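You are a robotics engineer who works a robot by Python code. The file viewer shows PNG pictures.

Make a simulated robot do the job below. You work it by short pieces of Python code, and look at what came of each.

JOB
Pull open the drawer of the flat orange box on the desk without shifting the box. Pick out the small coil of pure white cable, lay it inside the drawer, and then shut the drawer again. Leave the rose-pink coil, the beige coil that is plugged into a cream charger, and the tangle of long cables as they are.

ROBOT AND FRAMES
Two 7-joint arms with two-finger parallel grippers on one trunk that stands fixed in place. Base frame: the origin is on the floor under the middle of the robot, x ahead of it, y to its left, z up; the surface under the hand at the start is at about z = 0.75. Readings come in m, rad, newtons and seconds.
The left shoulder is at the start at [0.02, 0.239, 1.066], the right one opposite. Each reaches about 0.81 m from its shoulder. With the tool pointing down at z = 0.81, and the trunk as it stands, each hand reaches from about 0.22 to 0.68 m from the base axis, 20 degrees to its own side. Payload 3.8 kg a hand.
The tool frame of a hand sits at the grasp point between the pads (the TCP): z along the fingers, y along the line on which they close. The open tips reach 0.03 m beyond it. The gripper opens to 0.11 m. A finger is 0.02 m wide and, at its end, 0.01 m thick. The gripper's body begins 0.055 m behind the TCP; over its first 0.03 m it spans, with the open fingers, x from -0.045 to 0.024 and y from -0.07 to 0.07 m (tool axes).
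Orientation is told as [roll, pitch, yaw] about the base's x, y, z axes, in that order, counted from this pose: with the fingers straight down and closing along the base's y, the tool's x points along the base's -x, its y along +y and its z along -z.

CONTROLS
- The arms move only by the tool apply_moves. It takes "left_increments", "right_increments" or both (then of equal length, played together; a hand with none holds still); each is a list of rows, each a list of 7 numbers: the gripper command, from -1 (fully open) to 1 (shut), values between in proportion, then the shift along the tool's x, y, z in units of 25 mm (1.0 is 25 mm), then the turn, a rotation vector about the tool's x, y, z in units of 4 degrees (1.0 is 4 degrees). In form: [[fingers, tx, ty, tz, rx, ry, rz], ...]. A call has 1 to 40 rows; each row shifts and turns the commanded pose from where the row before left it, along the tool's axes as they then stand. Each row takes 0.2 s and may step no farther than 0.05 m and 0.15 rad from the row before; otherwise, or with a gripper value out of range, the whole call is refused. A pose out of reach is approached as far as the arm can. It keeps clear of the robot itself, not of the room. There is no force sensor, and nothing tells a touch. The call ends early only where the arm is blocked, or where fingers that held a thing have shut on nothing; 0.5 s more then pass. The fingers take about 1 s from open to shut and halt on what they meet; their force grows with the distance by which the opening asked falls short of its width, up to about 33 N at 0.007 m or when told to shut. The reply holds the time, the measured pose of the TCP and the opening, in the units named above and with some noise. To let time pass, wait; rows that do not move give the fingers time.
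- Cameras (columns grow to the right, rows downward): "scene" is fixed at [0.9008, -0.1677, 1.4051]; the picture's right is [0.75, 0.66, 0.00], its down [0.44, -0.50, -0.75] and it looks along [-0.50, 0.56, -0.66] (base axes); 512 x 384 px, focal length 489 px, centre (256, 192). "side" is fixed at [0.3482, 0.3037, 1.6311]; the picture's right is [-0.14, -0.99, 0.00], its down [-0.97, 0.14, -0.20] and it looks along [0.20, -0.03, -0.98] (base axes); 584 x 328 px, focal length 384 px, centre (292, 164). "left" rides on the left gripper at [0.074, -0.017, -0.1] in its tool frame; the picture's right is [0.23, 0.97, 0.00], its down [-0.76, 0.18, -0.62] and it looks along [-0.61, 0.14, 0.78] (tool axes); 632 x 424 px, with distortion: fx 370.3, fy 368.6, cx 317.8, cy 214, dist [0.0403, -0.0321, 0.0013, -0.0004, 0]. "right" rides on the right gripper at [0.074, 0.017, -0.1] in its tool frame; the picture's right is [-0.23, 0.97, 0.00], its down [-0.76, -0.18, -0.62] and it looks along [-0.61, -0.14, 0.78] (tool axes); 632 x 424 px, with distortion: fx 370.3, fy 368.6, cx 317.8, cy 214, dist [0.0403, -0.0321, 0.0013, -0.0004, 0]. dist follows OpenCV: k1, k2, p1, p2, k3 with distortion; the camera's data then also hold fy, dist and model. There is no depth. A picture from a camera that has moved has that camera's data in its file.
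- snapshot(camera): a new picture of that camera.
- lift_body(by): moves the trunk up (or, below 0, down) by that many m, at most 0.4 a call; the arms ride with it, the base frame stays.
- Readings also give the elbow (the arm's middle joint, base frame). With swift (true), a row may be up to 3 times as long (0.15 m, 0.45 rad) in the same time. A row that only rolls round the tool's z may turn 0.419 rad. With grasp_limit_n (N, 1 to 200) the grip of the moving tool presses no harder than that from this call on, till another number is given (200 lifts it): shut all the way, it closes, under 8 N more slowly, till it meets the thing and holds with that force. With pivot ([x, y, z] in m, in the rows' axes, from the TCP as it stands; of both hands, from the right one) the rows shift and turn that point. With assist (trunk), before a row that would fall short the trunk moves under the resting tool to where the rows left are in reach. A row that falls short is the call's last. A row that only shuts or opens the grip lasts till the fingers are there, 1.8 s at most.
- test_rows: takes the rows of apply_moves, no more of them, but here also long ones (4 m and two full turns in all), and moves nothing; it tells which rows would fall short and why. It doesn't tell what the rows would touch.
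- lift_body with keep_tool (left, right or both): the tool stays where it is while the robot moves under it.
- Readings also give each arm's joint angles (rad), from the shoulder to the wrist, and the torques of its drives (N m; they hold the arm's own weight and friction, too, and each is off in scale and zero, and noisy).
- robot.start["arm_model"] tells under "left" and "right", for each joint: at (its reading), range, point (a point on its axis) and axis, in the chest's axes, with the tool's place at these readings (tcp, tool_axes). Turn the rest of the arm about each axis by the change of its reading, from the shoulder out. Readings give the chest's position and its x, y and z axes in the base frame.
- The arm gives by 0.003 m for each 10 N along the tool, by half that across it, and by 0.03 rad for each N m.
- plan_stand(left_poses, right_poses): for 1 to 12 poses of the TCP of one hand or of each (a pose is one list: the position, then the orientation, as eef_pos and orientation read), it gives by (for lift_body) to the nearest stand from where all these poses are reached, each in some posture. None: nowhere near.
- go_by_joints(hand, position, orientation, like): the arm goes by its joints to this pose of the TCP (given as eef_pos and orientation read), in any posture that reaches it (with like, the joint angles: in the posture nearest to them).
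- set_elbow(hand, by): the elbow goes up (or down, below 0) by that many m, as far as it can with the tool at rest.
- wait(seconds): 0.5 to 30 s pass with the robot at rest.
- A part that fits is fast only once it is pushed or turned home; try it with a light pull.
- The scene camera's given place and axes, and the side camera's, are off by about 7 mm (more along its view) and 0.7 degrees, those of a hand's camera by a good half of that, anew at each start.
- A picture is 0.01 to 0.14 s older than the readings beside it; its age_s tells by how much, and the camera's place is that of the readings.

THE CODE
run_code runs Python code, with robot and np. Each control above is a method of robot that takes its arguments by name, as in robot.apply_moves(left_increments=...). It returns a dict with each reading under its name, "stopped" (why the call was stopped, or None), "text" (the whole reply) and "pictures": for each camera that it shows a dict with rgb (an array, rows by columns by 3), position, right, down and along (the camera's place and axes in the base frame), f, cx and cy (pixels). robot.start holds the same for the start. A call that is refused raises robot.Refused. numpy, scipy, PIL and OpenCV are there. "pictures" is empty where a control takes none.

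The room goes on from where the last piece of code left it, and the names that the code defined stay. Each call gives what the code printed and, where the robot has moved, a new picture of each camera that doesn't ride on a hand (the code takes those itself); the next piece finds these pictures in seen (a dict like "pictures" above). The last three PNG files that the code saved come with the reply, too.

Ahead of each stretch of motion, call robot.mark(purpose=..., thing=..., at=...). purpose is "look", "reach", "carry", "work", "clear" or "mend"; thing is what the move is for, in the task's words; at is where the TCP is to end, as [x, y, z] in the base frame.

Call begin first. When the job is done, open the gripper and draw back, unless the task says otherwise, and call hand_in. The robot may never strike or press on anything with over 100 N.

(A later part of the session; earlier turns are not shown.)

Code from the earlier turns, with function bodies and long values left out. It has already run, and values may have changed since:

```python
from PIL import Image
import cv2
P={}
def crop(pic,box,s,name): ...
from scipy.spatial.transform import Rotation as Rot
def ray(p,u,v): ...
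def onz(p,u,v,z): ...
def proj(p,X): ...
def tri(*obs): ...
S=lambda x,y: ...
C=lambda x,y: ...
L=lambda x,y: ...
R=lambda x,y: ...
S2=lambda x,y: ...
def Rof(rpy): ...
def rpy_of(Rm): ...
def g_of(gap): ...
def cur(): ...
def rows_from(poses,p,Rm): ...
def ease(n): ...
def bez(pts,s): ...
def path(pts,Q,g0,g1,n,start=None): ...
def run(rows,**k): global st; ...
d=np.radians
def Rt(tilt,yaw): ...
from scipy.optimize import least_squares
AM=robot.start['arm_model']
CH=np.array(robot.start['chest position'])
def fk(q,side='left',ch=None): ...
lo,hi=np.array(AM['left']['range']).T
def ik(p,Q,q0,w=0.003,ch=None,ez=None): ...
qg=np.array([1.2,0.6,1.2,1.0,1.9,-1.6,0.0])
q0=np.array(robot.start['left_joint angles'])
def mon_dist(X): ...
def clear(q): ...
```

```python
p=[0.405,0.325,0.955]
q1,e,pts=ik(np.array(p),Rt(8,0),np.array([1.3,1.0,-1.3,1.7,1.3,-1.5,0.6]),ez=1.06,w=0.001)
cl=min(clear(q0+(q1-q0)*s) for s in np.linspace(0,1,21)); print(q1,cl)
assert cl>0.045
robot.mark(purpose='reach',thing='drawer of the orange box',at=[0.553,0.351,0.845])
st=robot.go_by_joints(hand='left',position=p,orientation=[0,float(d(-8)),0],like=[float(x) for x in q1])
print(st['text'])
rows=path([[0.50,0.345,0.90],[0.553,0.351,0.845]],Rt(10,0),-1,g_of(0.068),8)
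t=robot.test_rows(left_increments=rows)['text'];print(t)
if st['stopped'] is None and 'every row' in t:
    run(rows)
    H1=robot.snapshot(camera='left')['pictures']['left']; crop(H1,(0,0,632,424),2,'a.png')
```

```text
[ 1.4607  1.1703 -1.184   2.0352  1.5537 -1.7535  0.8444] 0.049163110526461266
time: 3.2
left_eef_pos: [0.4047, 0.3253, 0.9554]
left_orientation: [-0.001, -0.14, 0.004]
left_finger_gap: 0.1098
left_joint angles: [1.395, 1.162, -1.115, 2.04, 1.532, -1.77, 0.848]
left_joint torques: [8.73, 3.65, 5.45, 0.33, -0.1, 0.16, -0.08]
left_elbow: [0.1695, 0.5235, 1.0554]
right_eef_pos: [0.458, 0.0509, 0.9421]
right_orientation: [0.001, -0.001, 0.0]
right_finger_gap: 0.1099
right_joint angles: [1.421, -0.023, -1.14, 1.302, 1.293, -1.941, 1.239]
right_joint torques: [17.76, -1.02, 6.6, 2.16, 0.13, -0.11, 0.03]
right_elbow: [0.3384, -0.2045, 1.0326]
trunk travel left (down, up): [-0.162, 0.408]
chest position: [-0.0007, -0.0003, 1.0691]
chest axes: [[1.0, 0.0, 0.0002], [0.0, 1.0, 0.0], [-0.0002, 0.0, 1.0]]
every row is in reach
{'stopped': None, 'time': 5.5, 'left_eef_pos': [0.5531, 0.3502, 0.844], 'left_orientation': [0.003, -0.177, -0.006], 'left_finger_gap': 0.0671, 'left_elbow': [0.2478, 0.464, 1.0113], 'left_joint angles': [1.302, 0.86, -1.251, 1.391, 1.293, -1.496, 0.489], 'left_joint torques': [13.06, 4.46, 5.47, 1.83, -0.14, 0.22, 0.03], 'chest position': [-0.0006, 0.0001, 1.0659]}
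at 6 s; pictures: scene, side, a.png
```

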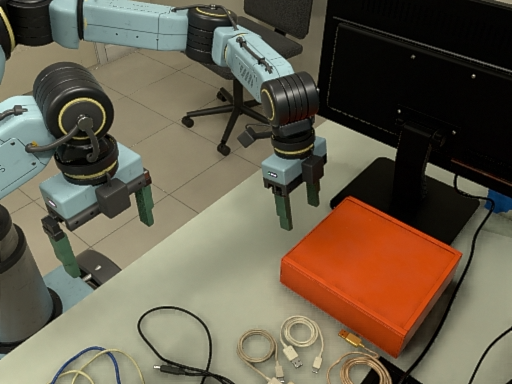

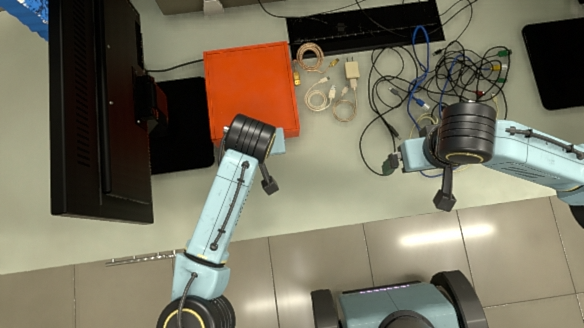

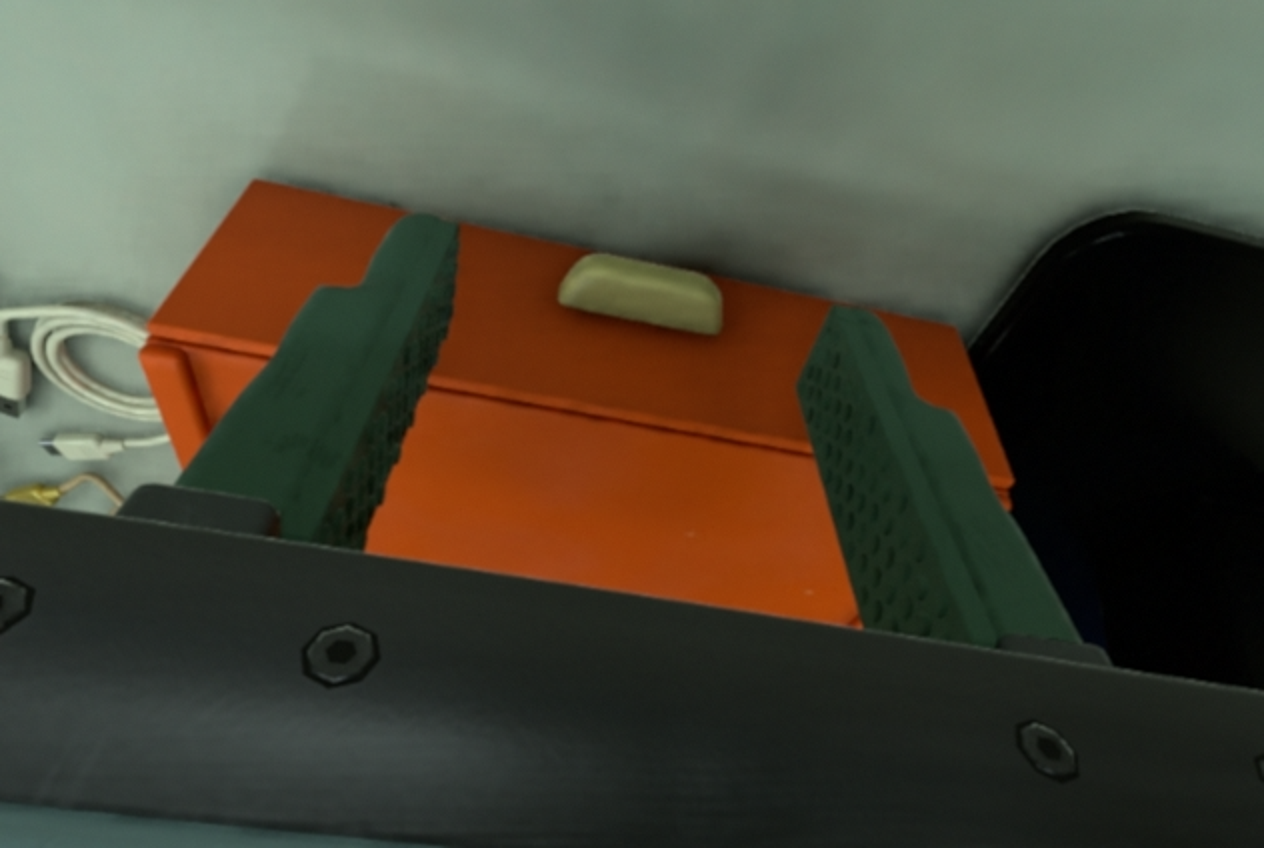

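```python
st1=st; SC1=seen['scene']
h=lambda x,y:(H1,x/2-.5,y/2-.5)
print('FR top',tri(S(598,543),L(122,302),h(148,326)),tri(L(122,302),h(148,326)),onz(*h(148,326),0.81))
print('FL top',tri(S(162,603),C(518,62),L(945,437),h(1014,483)),onz(*h(1014,483),0.81))
print('FR bot',tri(S(595,580),L(213,155),h(254,180)),onz(*h(254,180),0.751))
print('FL bot',tri(S(190,636),L(955,283),h(957,327)),onz(*h(957,327),0.751))
print('h base R',tri(S2(562,298),L(505,268),h(558,303)))
print('h base L',tri(S2(272,340),L(675,298),h(721,336)))
print('h tip R',tri(S2(540,400),L(535,220),h(587,253)))
print('h tip L',tri(S2(322,422),L(665,238),h(708,274)))
def onx(p,u,v,x):
    o,dd=ray(p,u,v); return o+dd*(x-o[0])/dd[0]
print(onx(*h(558,303),0.588),onx(*h(721,336),0.588))
def overlay(pic,pts,box,s,name):
    im=Image.fromarray(pic['rgb']).crop(box); im=np.array(im.resize((int(im.width*s),int(im.height*s)),Image.BICUBIC))
    for X in pts:
        u,v=proj(pic,X); cv2.circle(im,(int((u+.5-box[0])*s),int((v+.5-box[1])*s)),3,(255,0,255),-1)
    Image.fromarray(im).save(name)
def tips(s):
    p,Rm=np.array(s['left_eef_pos']),Rof(s['left_orientation']);g=s['left_finger_gap']/2
    return [p+Rm@np.array([x,y,z]) for x in(-.01,.01) for y in(-g,g) for z in (0,0.03)]
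overlay(H1,tips(st),(150,80,500,330),4,'a.png')
overlay(SC1,tips(st),(240,130,360,250),8,'b.png')
```

```text
FR top (array([0.5887, 0.2516, 0.8106]), [0.0016, 0.0005, 0.0014]) (array([0.5812, 0.2549, 0.8172]), [0.0, 0.0]) [0.5888 0.2498 0.81  ]
FL top (array([0.5878, 0.448 , 0.8121]), [0.0023, 0.0035, 0.0017, 0.0029]) [0.5899 0.4536 0.81  ]
FR bot (array([0.5876, 0.2523, 0.7541]), [0.0015, 0.0001, 0.0015]) [0.5885 0.25   0.751 ]
FL bot (array([0.5862, 0.4476, 0.7572]), [0.0032, 0.0008, 0.0025]) [0.5887 0.4535 0.751 ]
h base R (array([0.5866, 0.3329, 0.7794]), [0.0004, 0.0004, 0.0008])
h base L (array([0.5857, 0.3756, 0.781 ]), [0.0014, 0.0005, 0.0011])
h tip R (array([0.5737, 0.3382, 0.7736]), [0.0004, 0.0002, 0.0004])
h tip L (array([0.576 , 0.3702, 0.7692]), [0.0007, 0.0006, 0.0007])
[0.588  0.3337 0.7771] [0.588  0.3776 0.7775]
at 6 s; pictures: a.png, b.png
```

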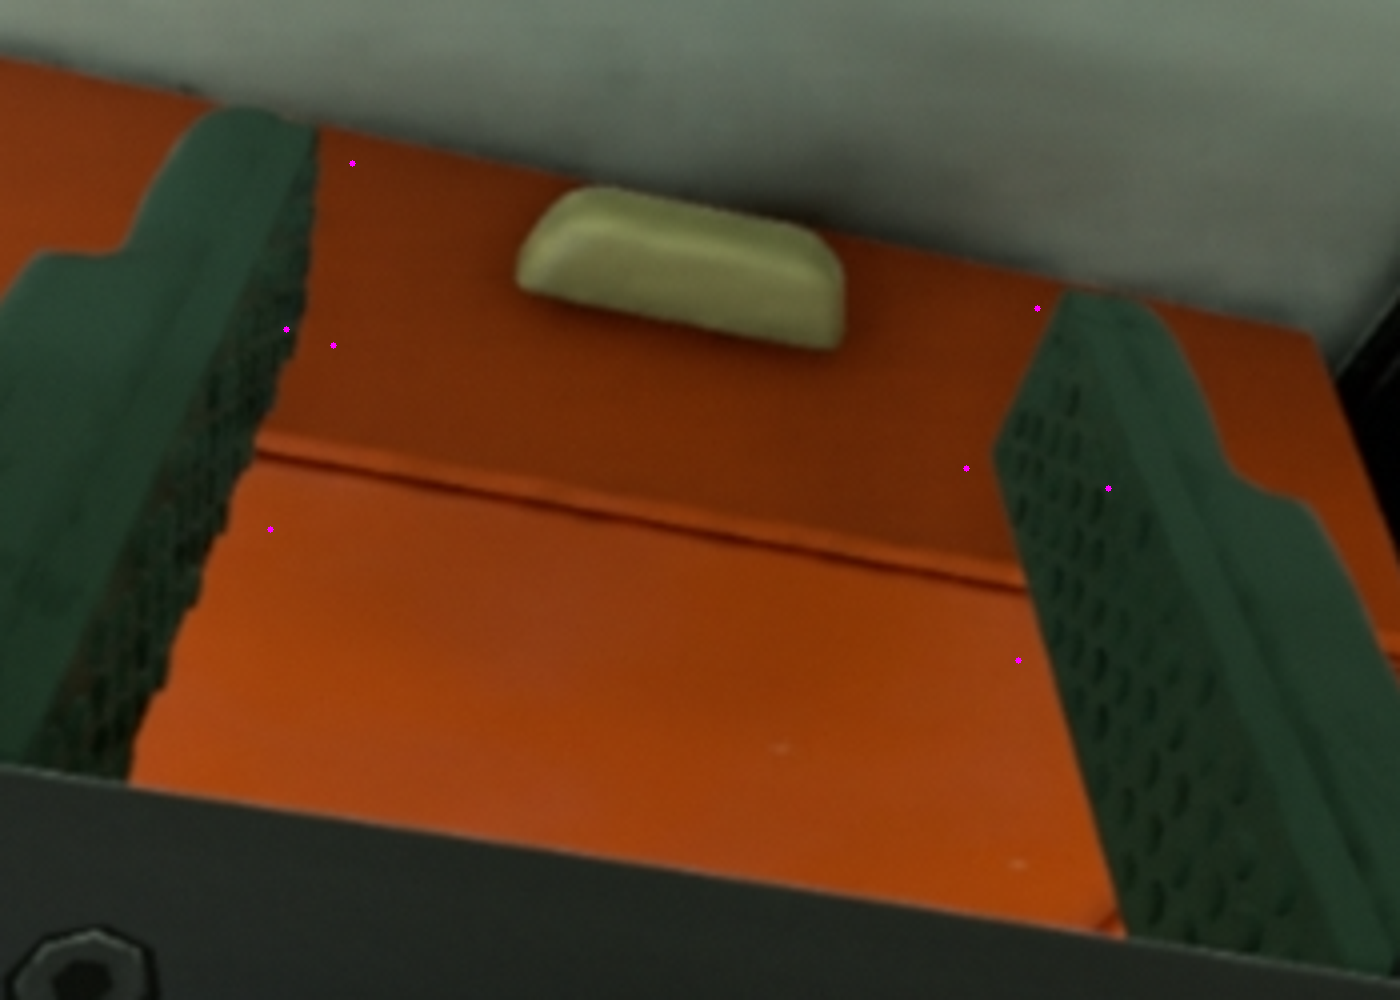

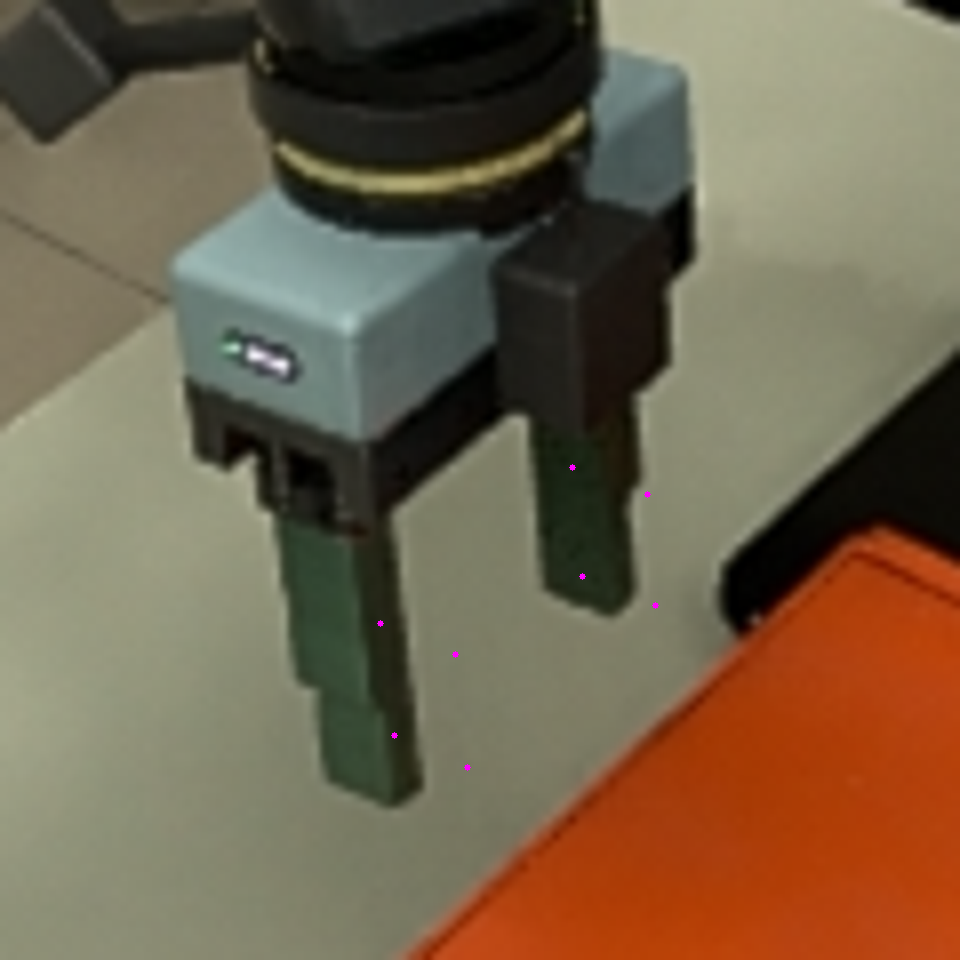

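```python
overlay(P['left'],tips(robot.start),(100,70,550,270),3,'a.png')
def tipsR(s):
    p,Rm=np.array(s['right_eef_pos']),Rof(s['right_orientation']);g=s['right_finger_gap']/2
    return [p+Rm@np.array([x,y,z]) for x in(-.01,.01) for y in(-g,g) for z in (0.03,)]
overlay(P['scene'],tips(robot.start)+tipsR(robot.start),(40,0,280,290),4,'b.png')
overlay(P['right'],tipsR(robot.start),(100,70,550,270),3,'c.png')
```

```text
at 6 s; pictures: a.png, b.png, c.png
```

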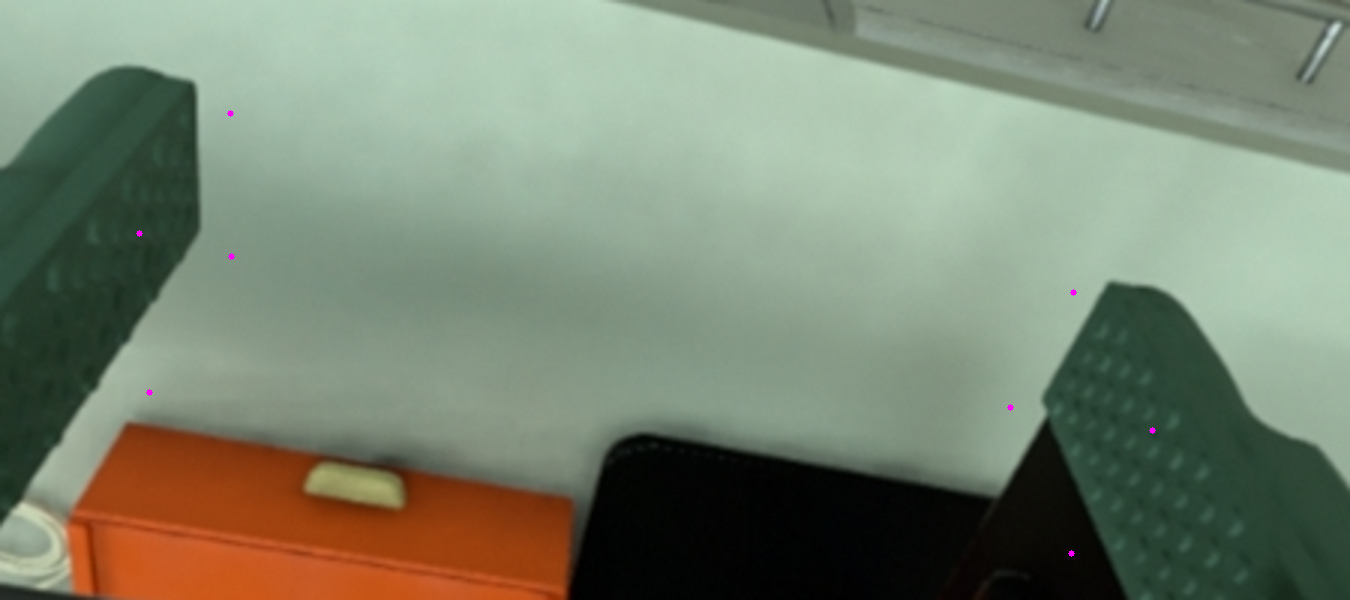

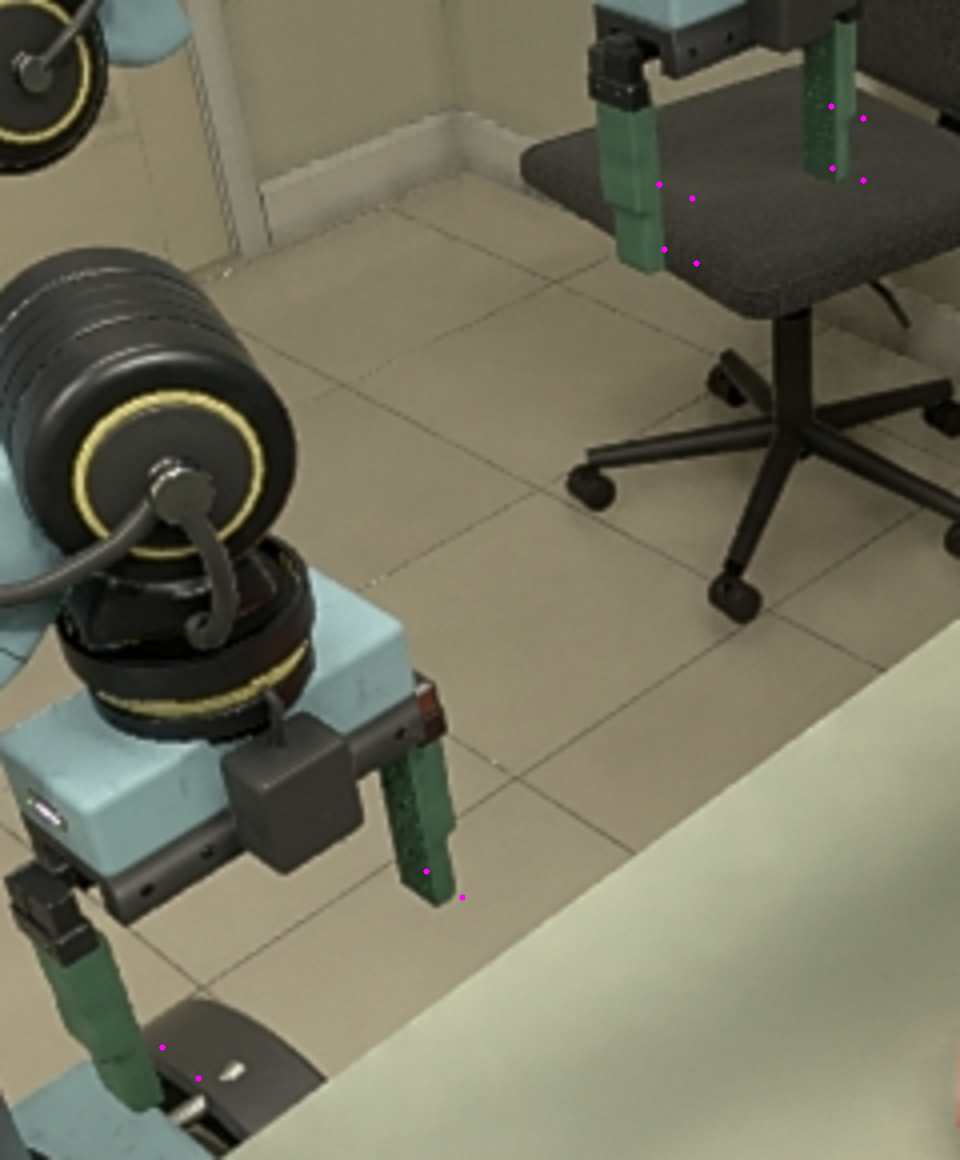

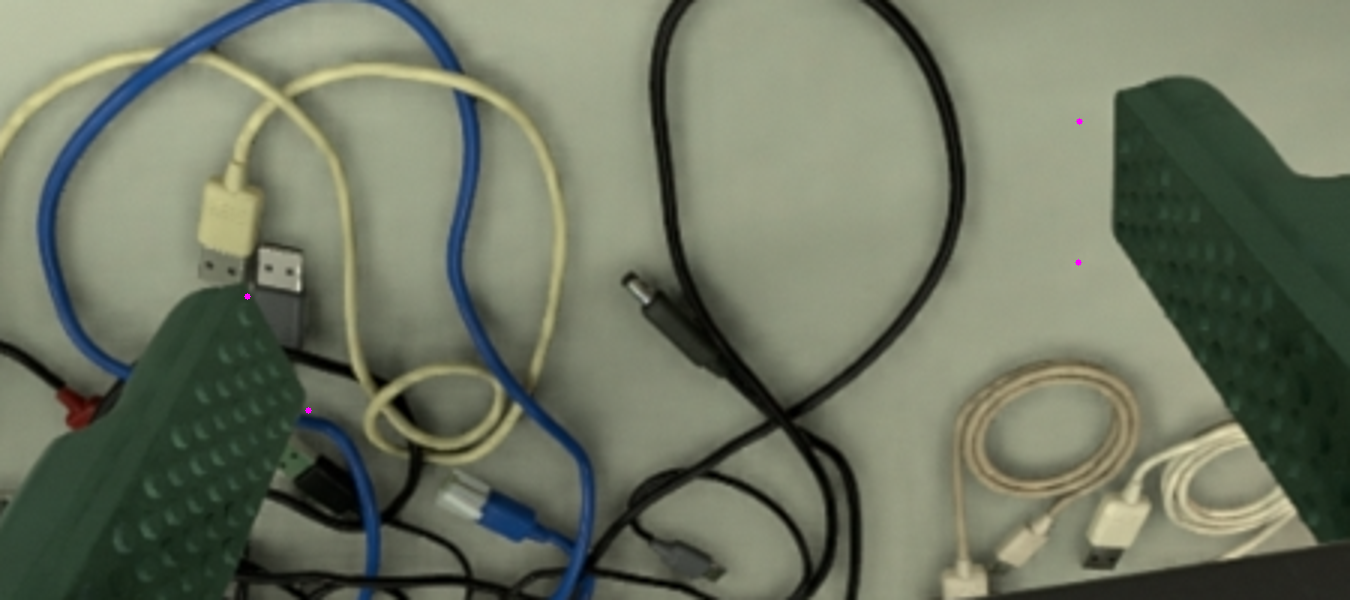

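```python
for c in P: P[c]['cam']=c
H1['cam']='left';SC1['cam']='scene'
CAMS=['scene','side','left','right']
def corr(p,e):
    A=np.array([p['right'],p['down'],p['along']]).T
    B=A@Rot.from_rotvec(e[3:]).as_matrix()
    q=dict(p);q['position']=np.array(p['position'])+A@e[:3];q['right'],q['down'],q['along']=B.T
    return q
def px(pic,x0,y0,s): return lambda x,y:(pic,x0+x/s-.5,y0+y/s-.5)
a=px(P['left'],100,70,3);b=px(P['scene'],40,0,4);c_=px(P['right'],100,70,3);e_=px(H1,150,80,4);f_=px(SC1,240,130,8)
s0=robot.start
# (state, side, sx, sy, obs)
FT=[(s0,'left',1,-1,a(195,81)),(s0,'left',-1,-1,a(200,230)),(s0,'left',1,1,a(1110,281)),(s0,'left',-1,1,a(1042,399)),
(s0,'right',1,-1,c_(243,283)),(s0,'right',-1,-1,c_(306,400)),(s0,'right',1,1,c_(1116,91)),(s0,'right',-1,1,c_(1113,232)),
(st1,'left',1,-1,e_(320,128)),(st1,'left',-1,-1,e_(304,315)),(st1,'left',1,1,e_(1066,290)),(st1,'left',-1,1,e_(993,452)),
(s0,'left',-1,1,b(838,182)),(s0,'left',1,1,b(806,169)),(s0,'left',-1,-1,b(665,266)),(s0,'right',-1,1,b(438,909)),(s0,'right',1,1,b(402,882)),(s0,'right',-1,-1,b(165,1100)),
(st1,'left',-1,1,f_(615,619)),(st1,'left',1,1,f_(545,590)),(st1,'left',-1,-1,f_(424,790))]
PT={'FRt':[S(598,543),C(247,315),L(122,302),h(148,326)],'FLt':[S(162,603),C(518,62),L(945,437),h(1014,483)],
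'FRb':[S(595,580),C(241,405),L(213,155),h(254,180),R(945,137)],'FLb':[S(190,636),L(955,283),h(957,327)],
'BRt':[S(535,104),C(745,615)],'BLt':[S(117,159),C(969,295)],
'hR':[S2(562,298),L(505,268),h(558,303)],'hL':[S2(272,340),L(675,298),h(721,336)],
'beige':[S(822,453),C(148,660),R(250,465)],'usbA':[S(762,368),C(283,692),R(365,615)],'usbC':[S(718,300),C(389,732),h(80,447)],'white':[S(685,400),C(323,612)],
'speck':[S(207,464),C(600,158),h(808,592)]}
def BA():
    global E,X,FP
    names=list(PT); X0=np.array([tri(*PT[n])[0] for n in names])
    sig={c:np.array([.005,.005,.008,.009,.009,.009])*(1 if c in('scene','side') else .55) for c in CAMS}
    def f(v):
        E={c:v[6*i:6*i+6] for i,c in enumerate(CAMS)};fp=v[24:27];X=v[27:].reshape(-1,3)
        r=[E[c]/sig[c] for c in CAMS]+[fp/np.array([.001,.001,.002])]
        for s,sd,sx,sy,(pic,u,w) in FT:
            Y=np.array(s[sd+'_eef_pos'])+Rof(s[sd+'_orientation'])@np.array([sx*(.01+fp[0]),sy*(s[sd+'_finger_gap']/2+fp[1]),.03+fp[2]])
            r.append((proj(corr(pic,E[pic['cam']]),Y)-[u,w])/(1.5 if pic['cam'] in('left','right') else .7))
        for n,Y in zip(names,X):
            for pic,u,w in PT[n]: r.append((proj(corr(pic,E[pic['cam']]),Y)-[u,w])/(1.2 if pic['cam'] in('left','right') else .7))
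        return np.concatenate(r)
    s=least_squares(f,np.r_[np.zeros(27),X0.ravel()],x_scale=.005,loss='soft_l1')
    v=s.x;E={c:v[6*i:6*i+6] for i,c in enumerate(CAMS)};FP=v[24:27];X=dict(zip(names,v[27:].reshape(-1,3)))
    print('rms',np.sqrt(np.mean(s.fun**2)),'FP',FP)
    for c in E: print(c,E[c])
    for n in X: print(n,X[n])
BA()
K=lambda pic:corr(pic,E[pic['cam']])
```

```text
rms 0.4747852540196059 FP [-0.0004  0.0008 -0.0003]
scene [-0.0026 -0.0003  0.0097  0.0036  0.0141  0.0086]
side [-0.0006 -0.0002 -0.0022  0.0014 -0.0017 -0.0029]
left [ 0.0003  0.0009  0.0087 -0.0022 -0.0022 -0.003 ]
right [-0.0012  0.0019  0.0045 -0.0017 -0.0043  0.0051]
FRt [0.5915 0.2543 0.8099]
FLt [0.5922 0.4502 0.8098]
FRb [0.591  0.2545 0.7536]
FLb [0.59   0.4486 0.7548]
BRt [0.8063 0.2549 0.8153]
BLt [0.8052 0.4485 0.8128]
hR [0.5883 0.3348 0.7808]
hL [0.5886 0.3765 0.7806]
beige [0.6385 0.1389 0.753 ]
usbA [0.6846 0.1608 0.7538]
usbC [0.7229 0.1736 0.753 ]
white [0.6749 0.1988 0.7509]
speck [0.6526 0.4222 0.8114]
at 6 s; pictures: none, as the robot has not moved
```

```python
robot.mark(purpose='reach',thing='drawer handle of the orange box',at=[0.569,0.3555,0.793])
run(path([[0.558,0.355,0.81],[0.569,0.3555,0.793]],Rt(10,0),g_of(0.068),g_of(0.06),6))
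st2=st
def hand():
    p=robot.snapshot(camera='left')['pictures']['left'];p['cam']='left';return p
H2=hand(); overlay(K(H2),tips(st),(150,60,500,310),4,'a.png'); crop(H2,(0,0,632,424),2,'b.png')
```

```text
{'stopped': None, 'time': 7.2, 'left_eef_pos': [0.5695, 0.3542, 0.7929], 'left_orientation': [0.004, -0.173, 0.002], 'left_finger_gap': 0.0611, 'left_elbow': [0.2542, 0.4493, 0.9934], 'left_joint angles': [1.232, 0.799, -1.264, 1.258, 1.255, -1.398, 0.433], 'left_joint torques': [12.96, 4.13, 5.4, 2.0, -0.16, 0.27, 0.05], 'chest position': [-0.0006, 0.0001, 1.0659]}
at 7 s; pictures: scene, side, a.png, b.png
```

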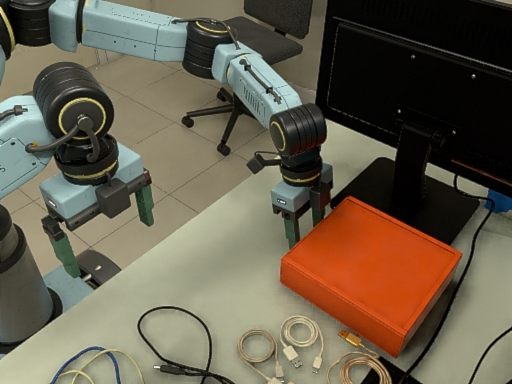

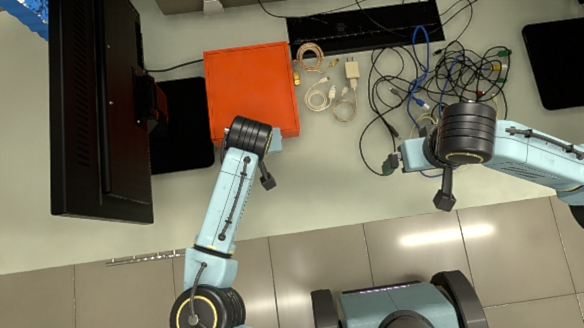

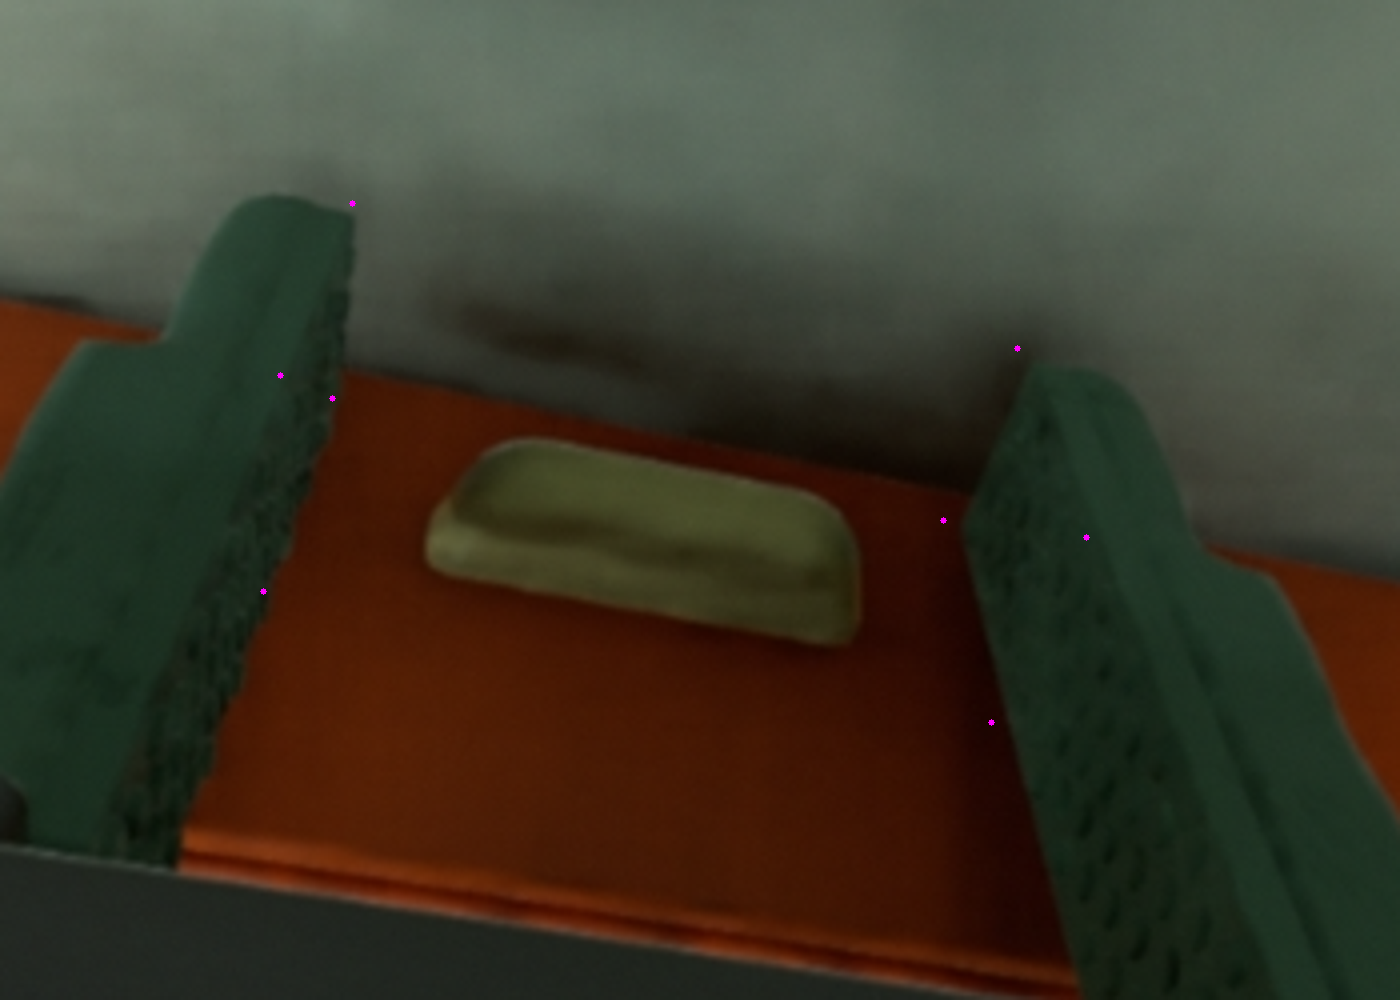

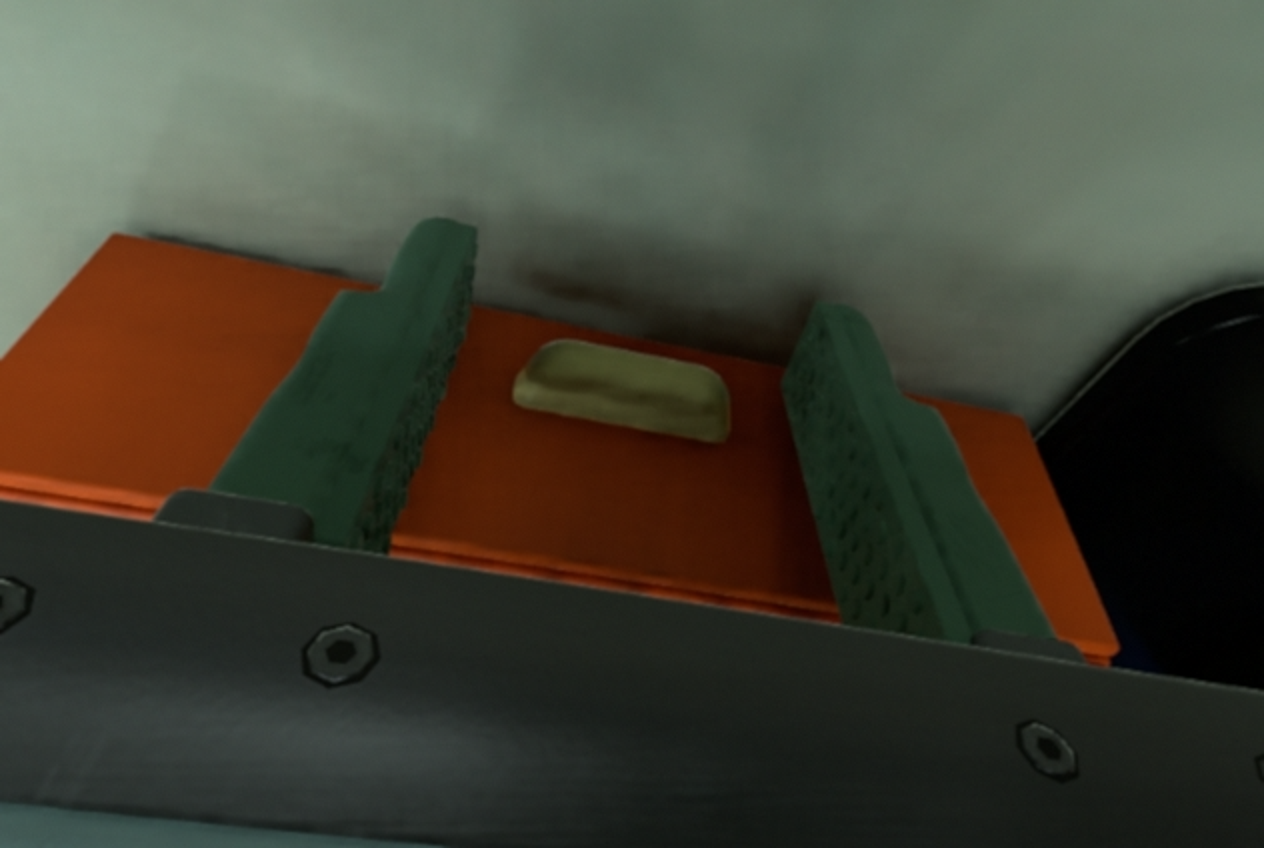

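```python
h2=px(H2,0,0,2);h2b=px(H2,150,60,4)
PT['FRb'].append(h2(113,233));PT['FLb'].append(h2(1025,417));PT['FLt'].append(h2(1119,652))
PT['hR'].append(h2b(425,570));PT['hL'].append(h2b(857,648))
PT['tR']=[S2(540,400),L(535,220),h(587,253),h2b(500,438)];PT['tL']=[S2(322,422),L(665,238),h(708,274),h2b(835,497)]
FT+=[(st2,'left',1,-1,h2b(355,215)),(st2,'left',1,1,h2b(1033,364)),(st2,'left',-1,1,h2b(962,530))]
BA()
print(tips(st))
```

```text
rms 0.5393356887068642 FP [-0.0004  0.0009 -0.0003]
scene [-0.0026 -0.0002  0.0095  0.0037  0.014   0.0089]
side [-0.0004 -0.0003 -0.0018  0.0015 -0.0017 -0.0025]
left [-0.      0.0007  0.0084 -0.0032 -0.0018 -0.0025]
right [-0.001   0.002   0.0042 -0.0017 -0.0054  0.0047]
FRt [0.5914 0.254  0.8099]
FLt [0.5925 0.4501 0.8097]
FRb [0.5911 0.2545 0.7532]
FLb [0.5902 0.4486 0.7544]
BRt [0.8064 0.2547 0.8153]
BLt [0.8054 0.4482 0.8129]
hR [0.5883 0.3349 0.7809]
hL [0.5888 0.3764 0.7803]
beige [0.6385 0.1387 0.753 ]
usbA [0.6847 0.1607 0.7537]
usbC [0.723  0.1733 0.753 ]
white [0.675  0.1987 0.751 ]
speck [0.6527 0.4221 0.8114]
tR [0.5762 0.3395 0.7748]
tL [0.5776 0.3707 0.7719]
[array([0.5794, 0.3237, 0.7945]), array([0.5846, 0.3238, 0.7649]), array([0.5793, 0.3848, 0.7947]), array([0.5844, 0.3849, 0.7652]), array([0.5597, 0.3236, 0.7911]), array([0.5649, 0.3238, 0.7615]), array([0.5596, 0.3847, 0.7913]), array([0.5647, 0.3849, 0.7617])]
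at 7 s; pictures: none, as the robot has not moved
```

```python
def shift(ref,new,box):
    x0,y0,x1,y1=box
    f=lambda p:(p['rgb'][...,0].astype(np.float32)-p['rgb'][...,1].astype(np.float32))[y0:y1,x0:x1].copy()
    try: return cv2.findTransformECC(f(ref),f(new),np.eye(2,3,dtype=np.float32),cv2.MOTION_TRANSLATION)[1][:,2].round(2)
    except Exception as e: return None
def boxcheck():
    sc=robot.snapshot(camera='scene')['pictures']['scene'];sd=robot.snapshot(camera='side')['pictures']['side'];sc['cam']='scene';sd['cam']='side'
    r=[shift(P['scene'],sc,(380,320,425,365)),shift(P['scene'],sc,(435,235,475,280)),shift(P['side'],sd,(195,35,300,65))]
    print('box shift px',r); return sc,sd,r
robot.mark(purpose='reach',thing='drawer handle of the orange box',at=[0.574,0.3553,0.795])
rows=path([[0.574,0.3553,0.795]],Rt(10,0),g_of(0.06),g_of(0.05),2)+[[1,0,0,0,0,0,0]]
run(rows,grasp_limit_n=14)
H3=hand(); crop(H3,(150,60,500,310),3,'a.png'); boxcheck()
if 0.03<st['left_finger_gap']<0.047:
    pg=cur()[0]
    robot.mark(purpose='work',thing='drawer of the orange box',at=[float(pg[0]-0.11),float(pg[1]),float(pg[2])])
    run(path([pg+[-0.012,0,0]],cur()[1],1,1,3))
    H4=hand(); crop(H4,(0,0,632,424),2,'b.png'); sc,sd,r=boxcheck(); crop(sc,(240,150,480,384),4,'c.png')
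```

```text
{'stopped': None, 'time': 8.7, 'left_eef_pos': [0.5738, 0.3562, 0.7962], 'left_orientation': [-0.007, -0.173, 0.002], 'left_finger_gap': 0.041, 'left_elbow': [0.2566, 0.4485, 0.9912], 'left_joint angles': [1.237, 0.791, -1.257, 1.23, 1.265, -1.4, 0.412], 'left_joint torques': [13.38, 5.01, 5.23, 2.28, -0.06, 0.17, -0.01], 'chest position': [-0.0006, 0.0001, 1.0659]}
box shift px [array([ 0.01, -0.  ], dtype=float32), array([0.2 , 0.06], dtype=float32), array([-0.02, -0.01], dtype=float32)]
{'stopped': None, 'time': 9.6, 'left_eef_pos': [0.5606, 0.3563, 0.7963], 'left_orientation': [-0.007, -0.174, 0.002], 'left_finger_gap': 0.041, 'left_elbow': [0.2467, 0.4569, 0.9915], 'left_joint angles': [1.222, 0.829, -1.251, 1.304, 1.262, -1.401, 0.449], 'left_joint torques': [12.3, 4.98, 4.57, 1.91, -0.11, -0.09, 0.02], 'chest position': [-0.0007, 0.0, 1.0659]}
box shift px [array([-0.03,  0.01], dtype=float32), array([-0.03, -0.07], dtype=float32), array([0.  , 0.08], dtype=float32)]
at 10 s; pictures: scene, side, a.png, b.png, c.png
```

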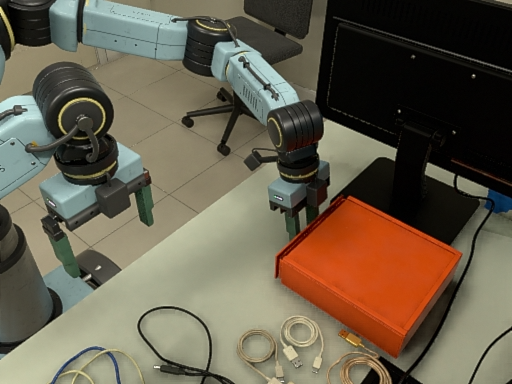

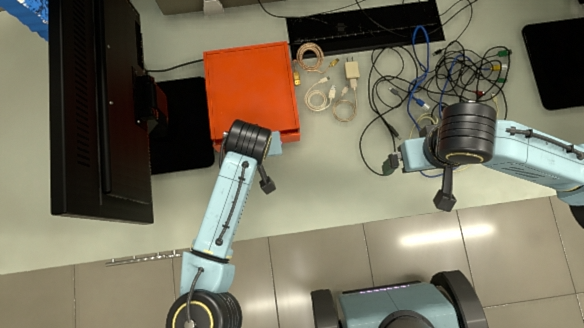

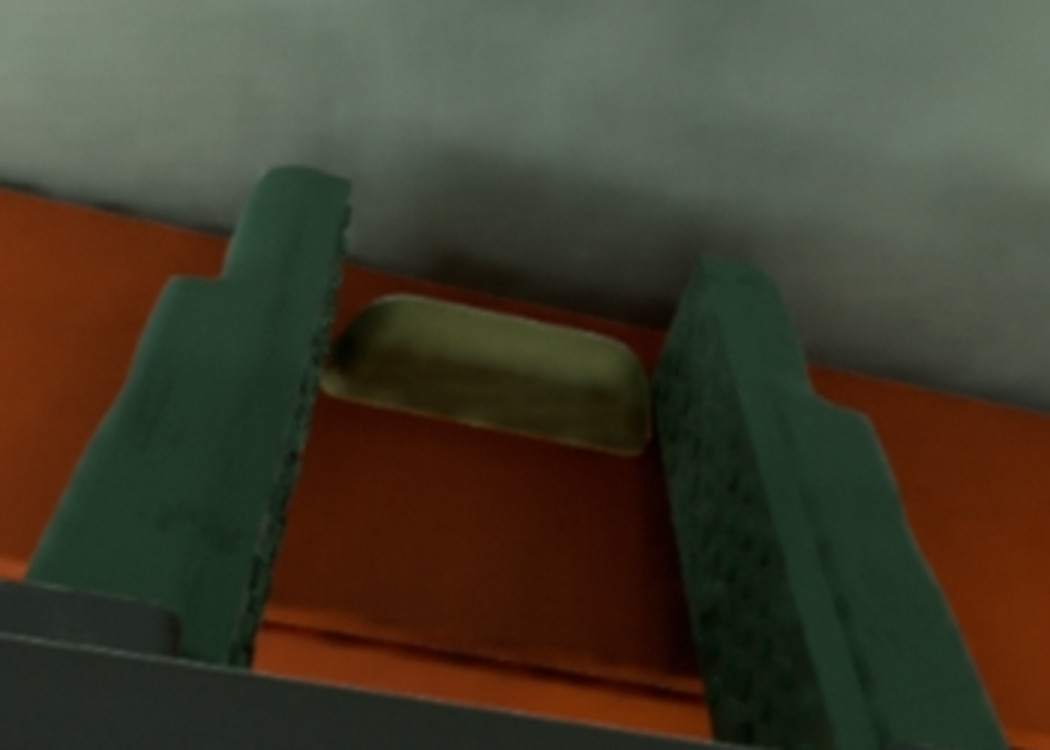

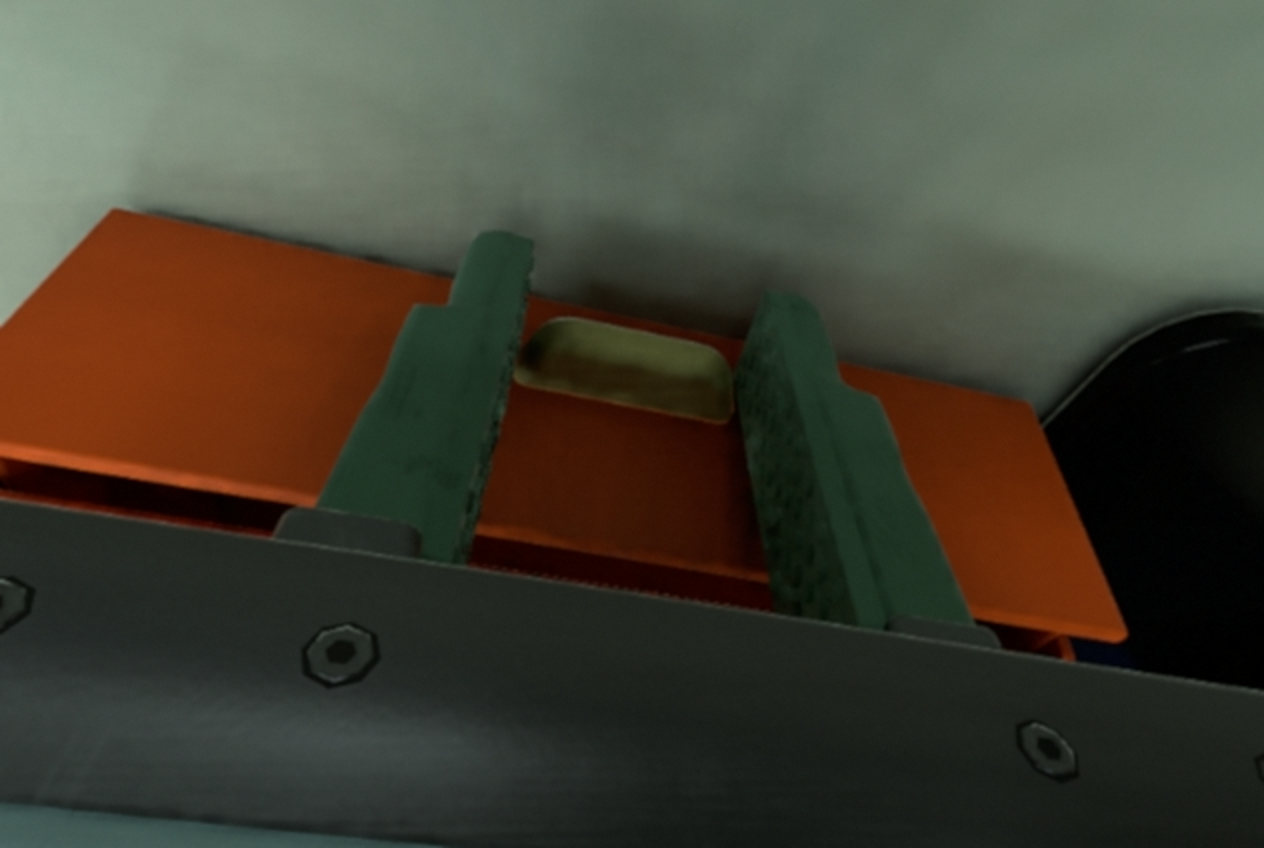

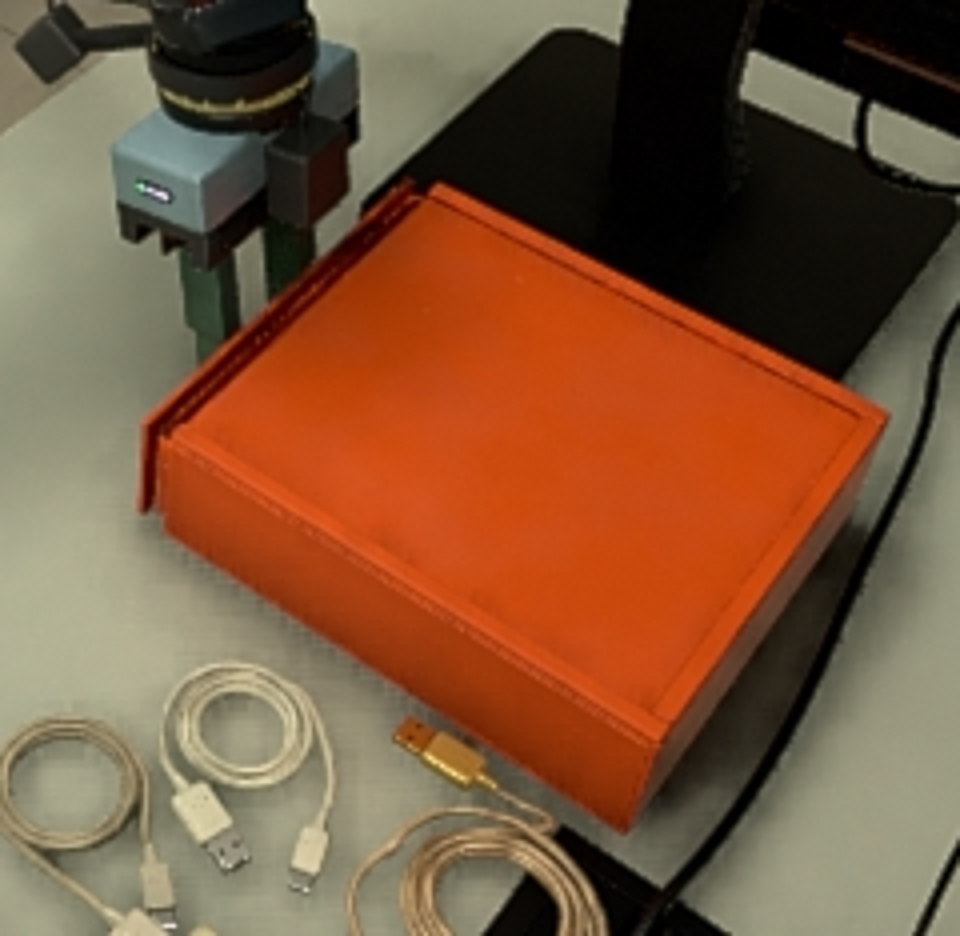

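```python
run(path([cur()[0]*[0,1,1]+[pg[0]-0.098,0,0]],cur()[1],1,1,9))
sc,sd,r=boxcheck()
if max(np.abs(x).max() for x in r)<0.4:
    run(path([cur()[0]*[0,1,1]+[pg[0]-0.11,0,0]],cur()[1],1,1,3))
    sc,sd,r=boxcheck()
crop(sc,(200,130,480,384),4,'a.png');crop(sd,(180,20,400,220),5,'b.png');H5=hand();crop(H5,(0,0,632,424),2,'c.png')
```

```text
{'stopped': None, 'time': 11.9, 'left_eef_pos': [0.4774, 0.356, 0.7952], 'left_orientation': [-0.007, -0.174, 0.004], 'left_finger_gap': 0.0411, 'left_elbow': [0.1851, 0.5096, 1.0023], 'left_joint angles': [1.15, 1.075, -1.267, 1.728, 1.267, -1.388, 0.642], 'left_joint torques': [9.42, 5.41, 5.1, 1.89, 0.11, 0.17, -0.04], 'chest position': [-0.0008, 0.0001, 1.0641]}
box shift px [array([-0.83, -0.44], dtype=float32), array([-0.28, -0.47], dtype=float32), array([0.04, 0.22], dtype=float32)]
at 12 s; pictures: scene, side, a.png, b.png, c.png
```

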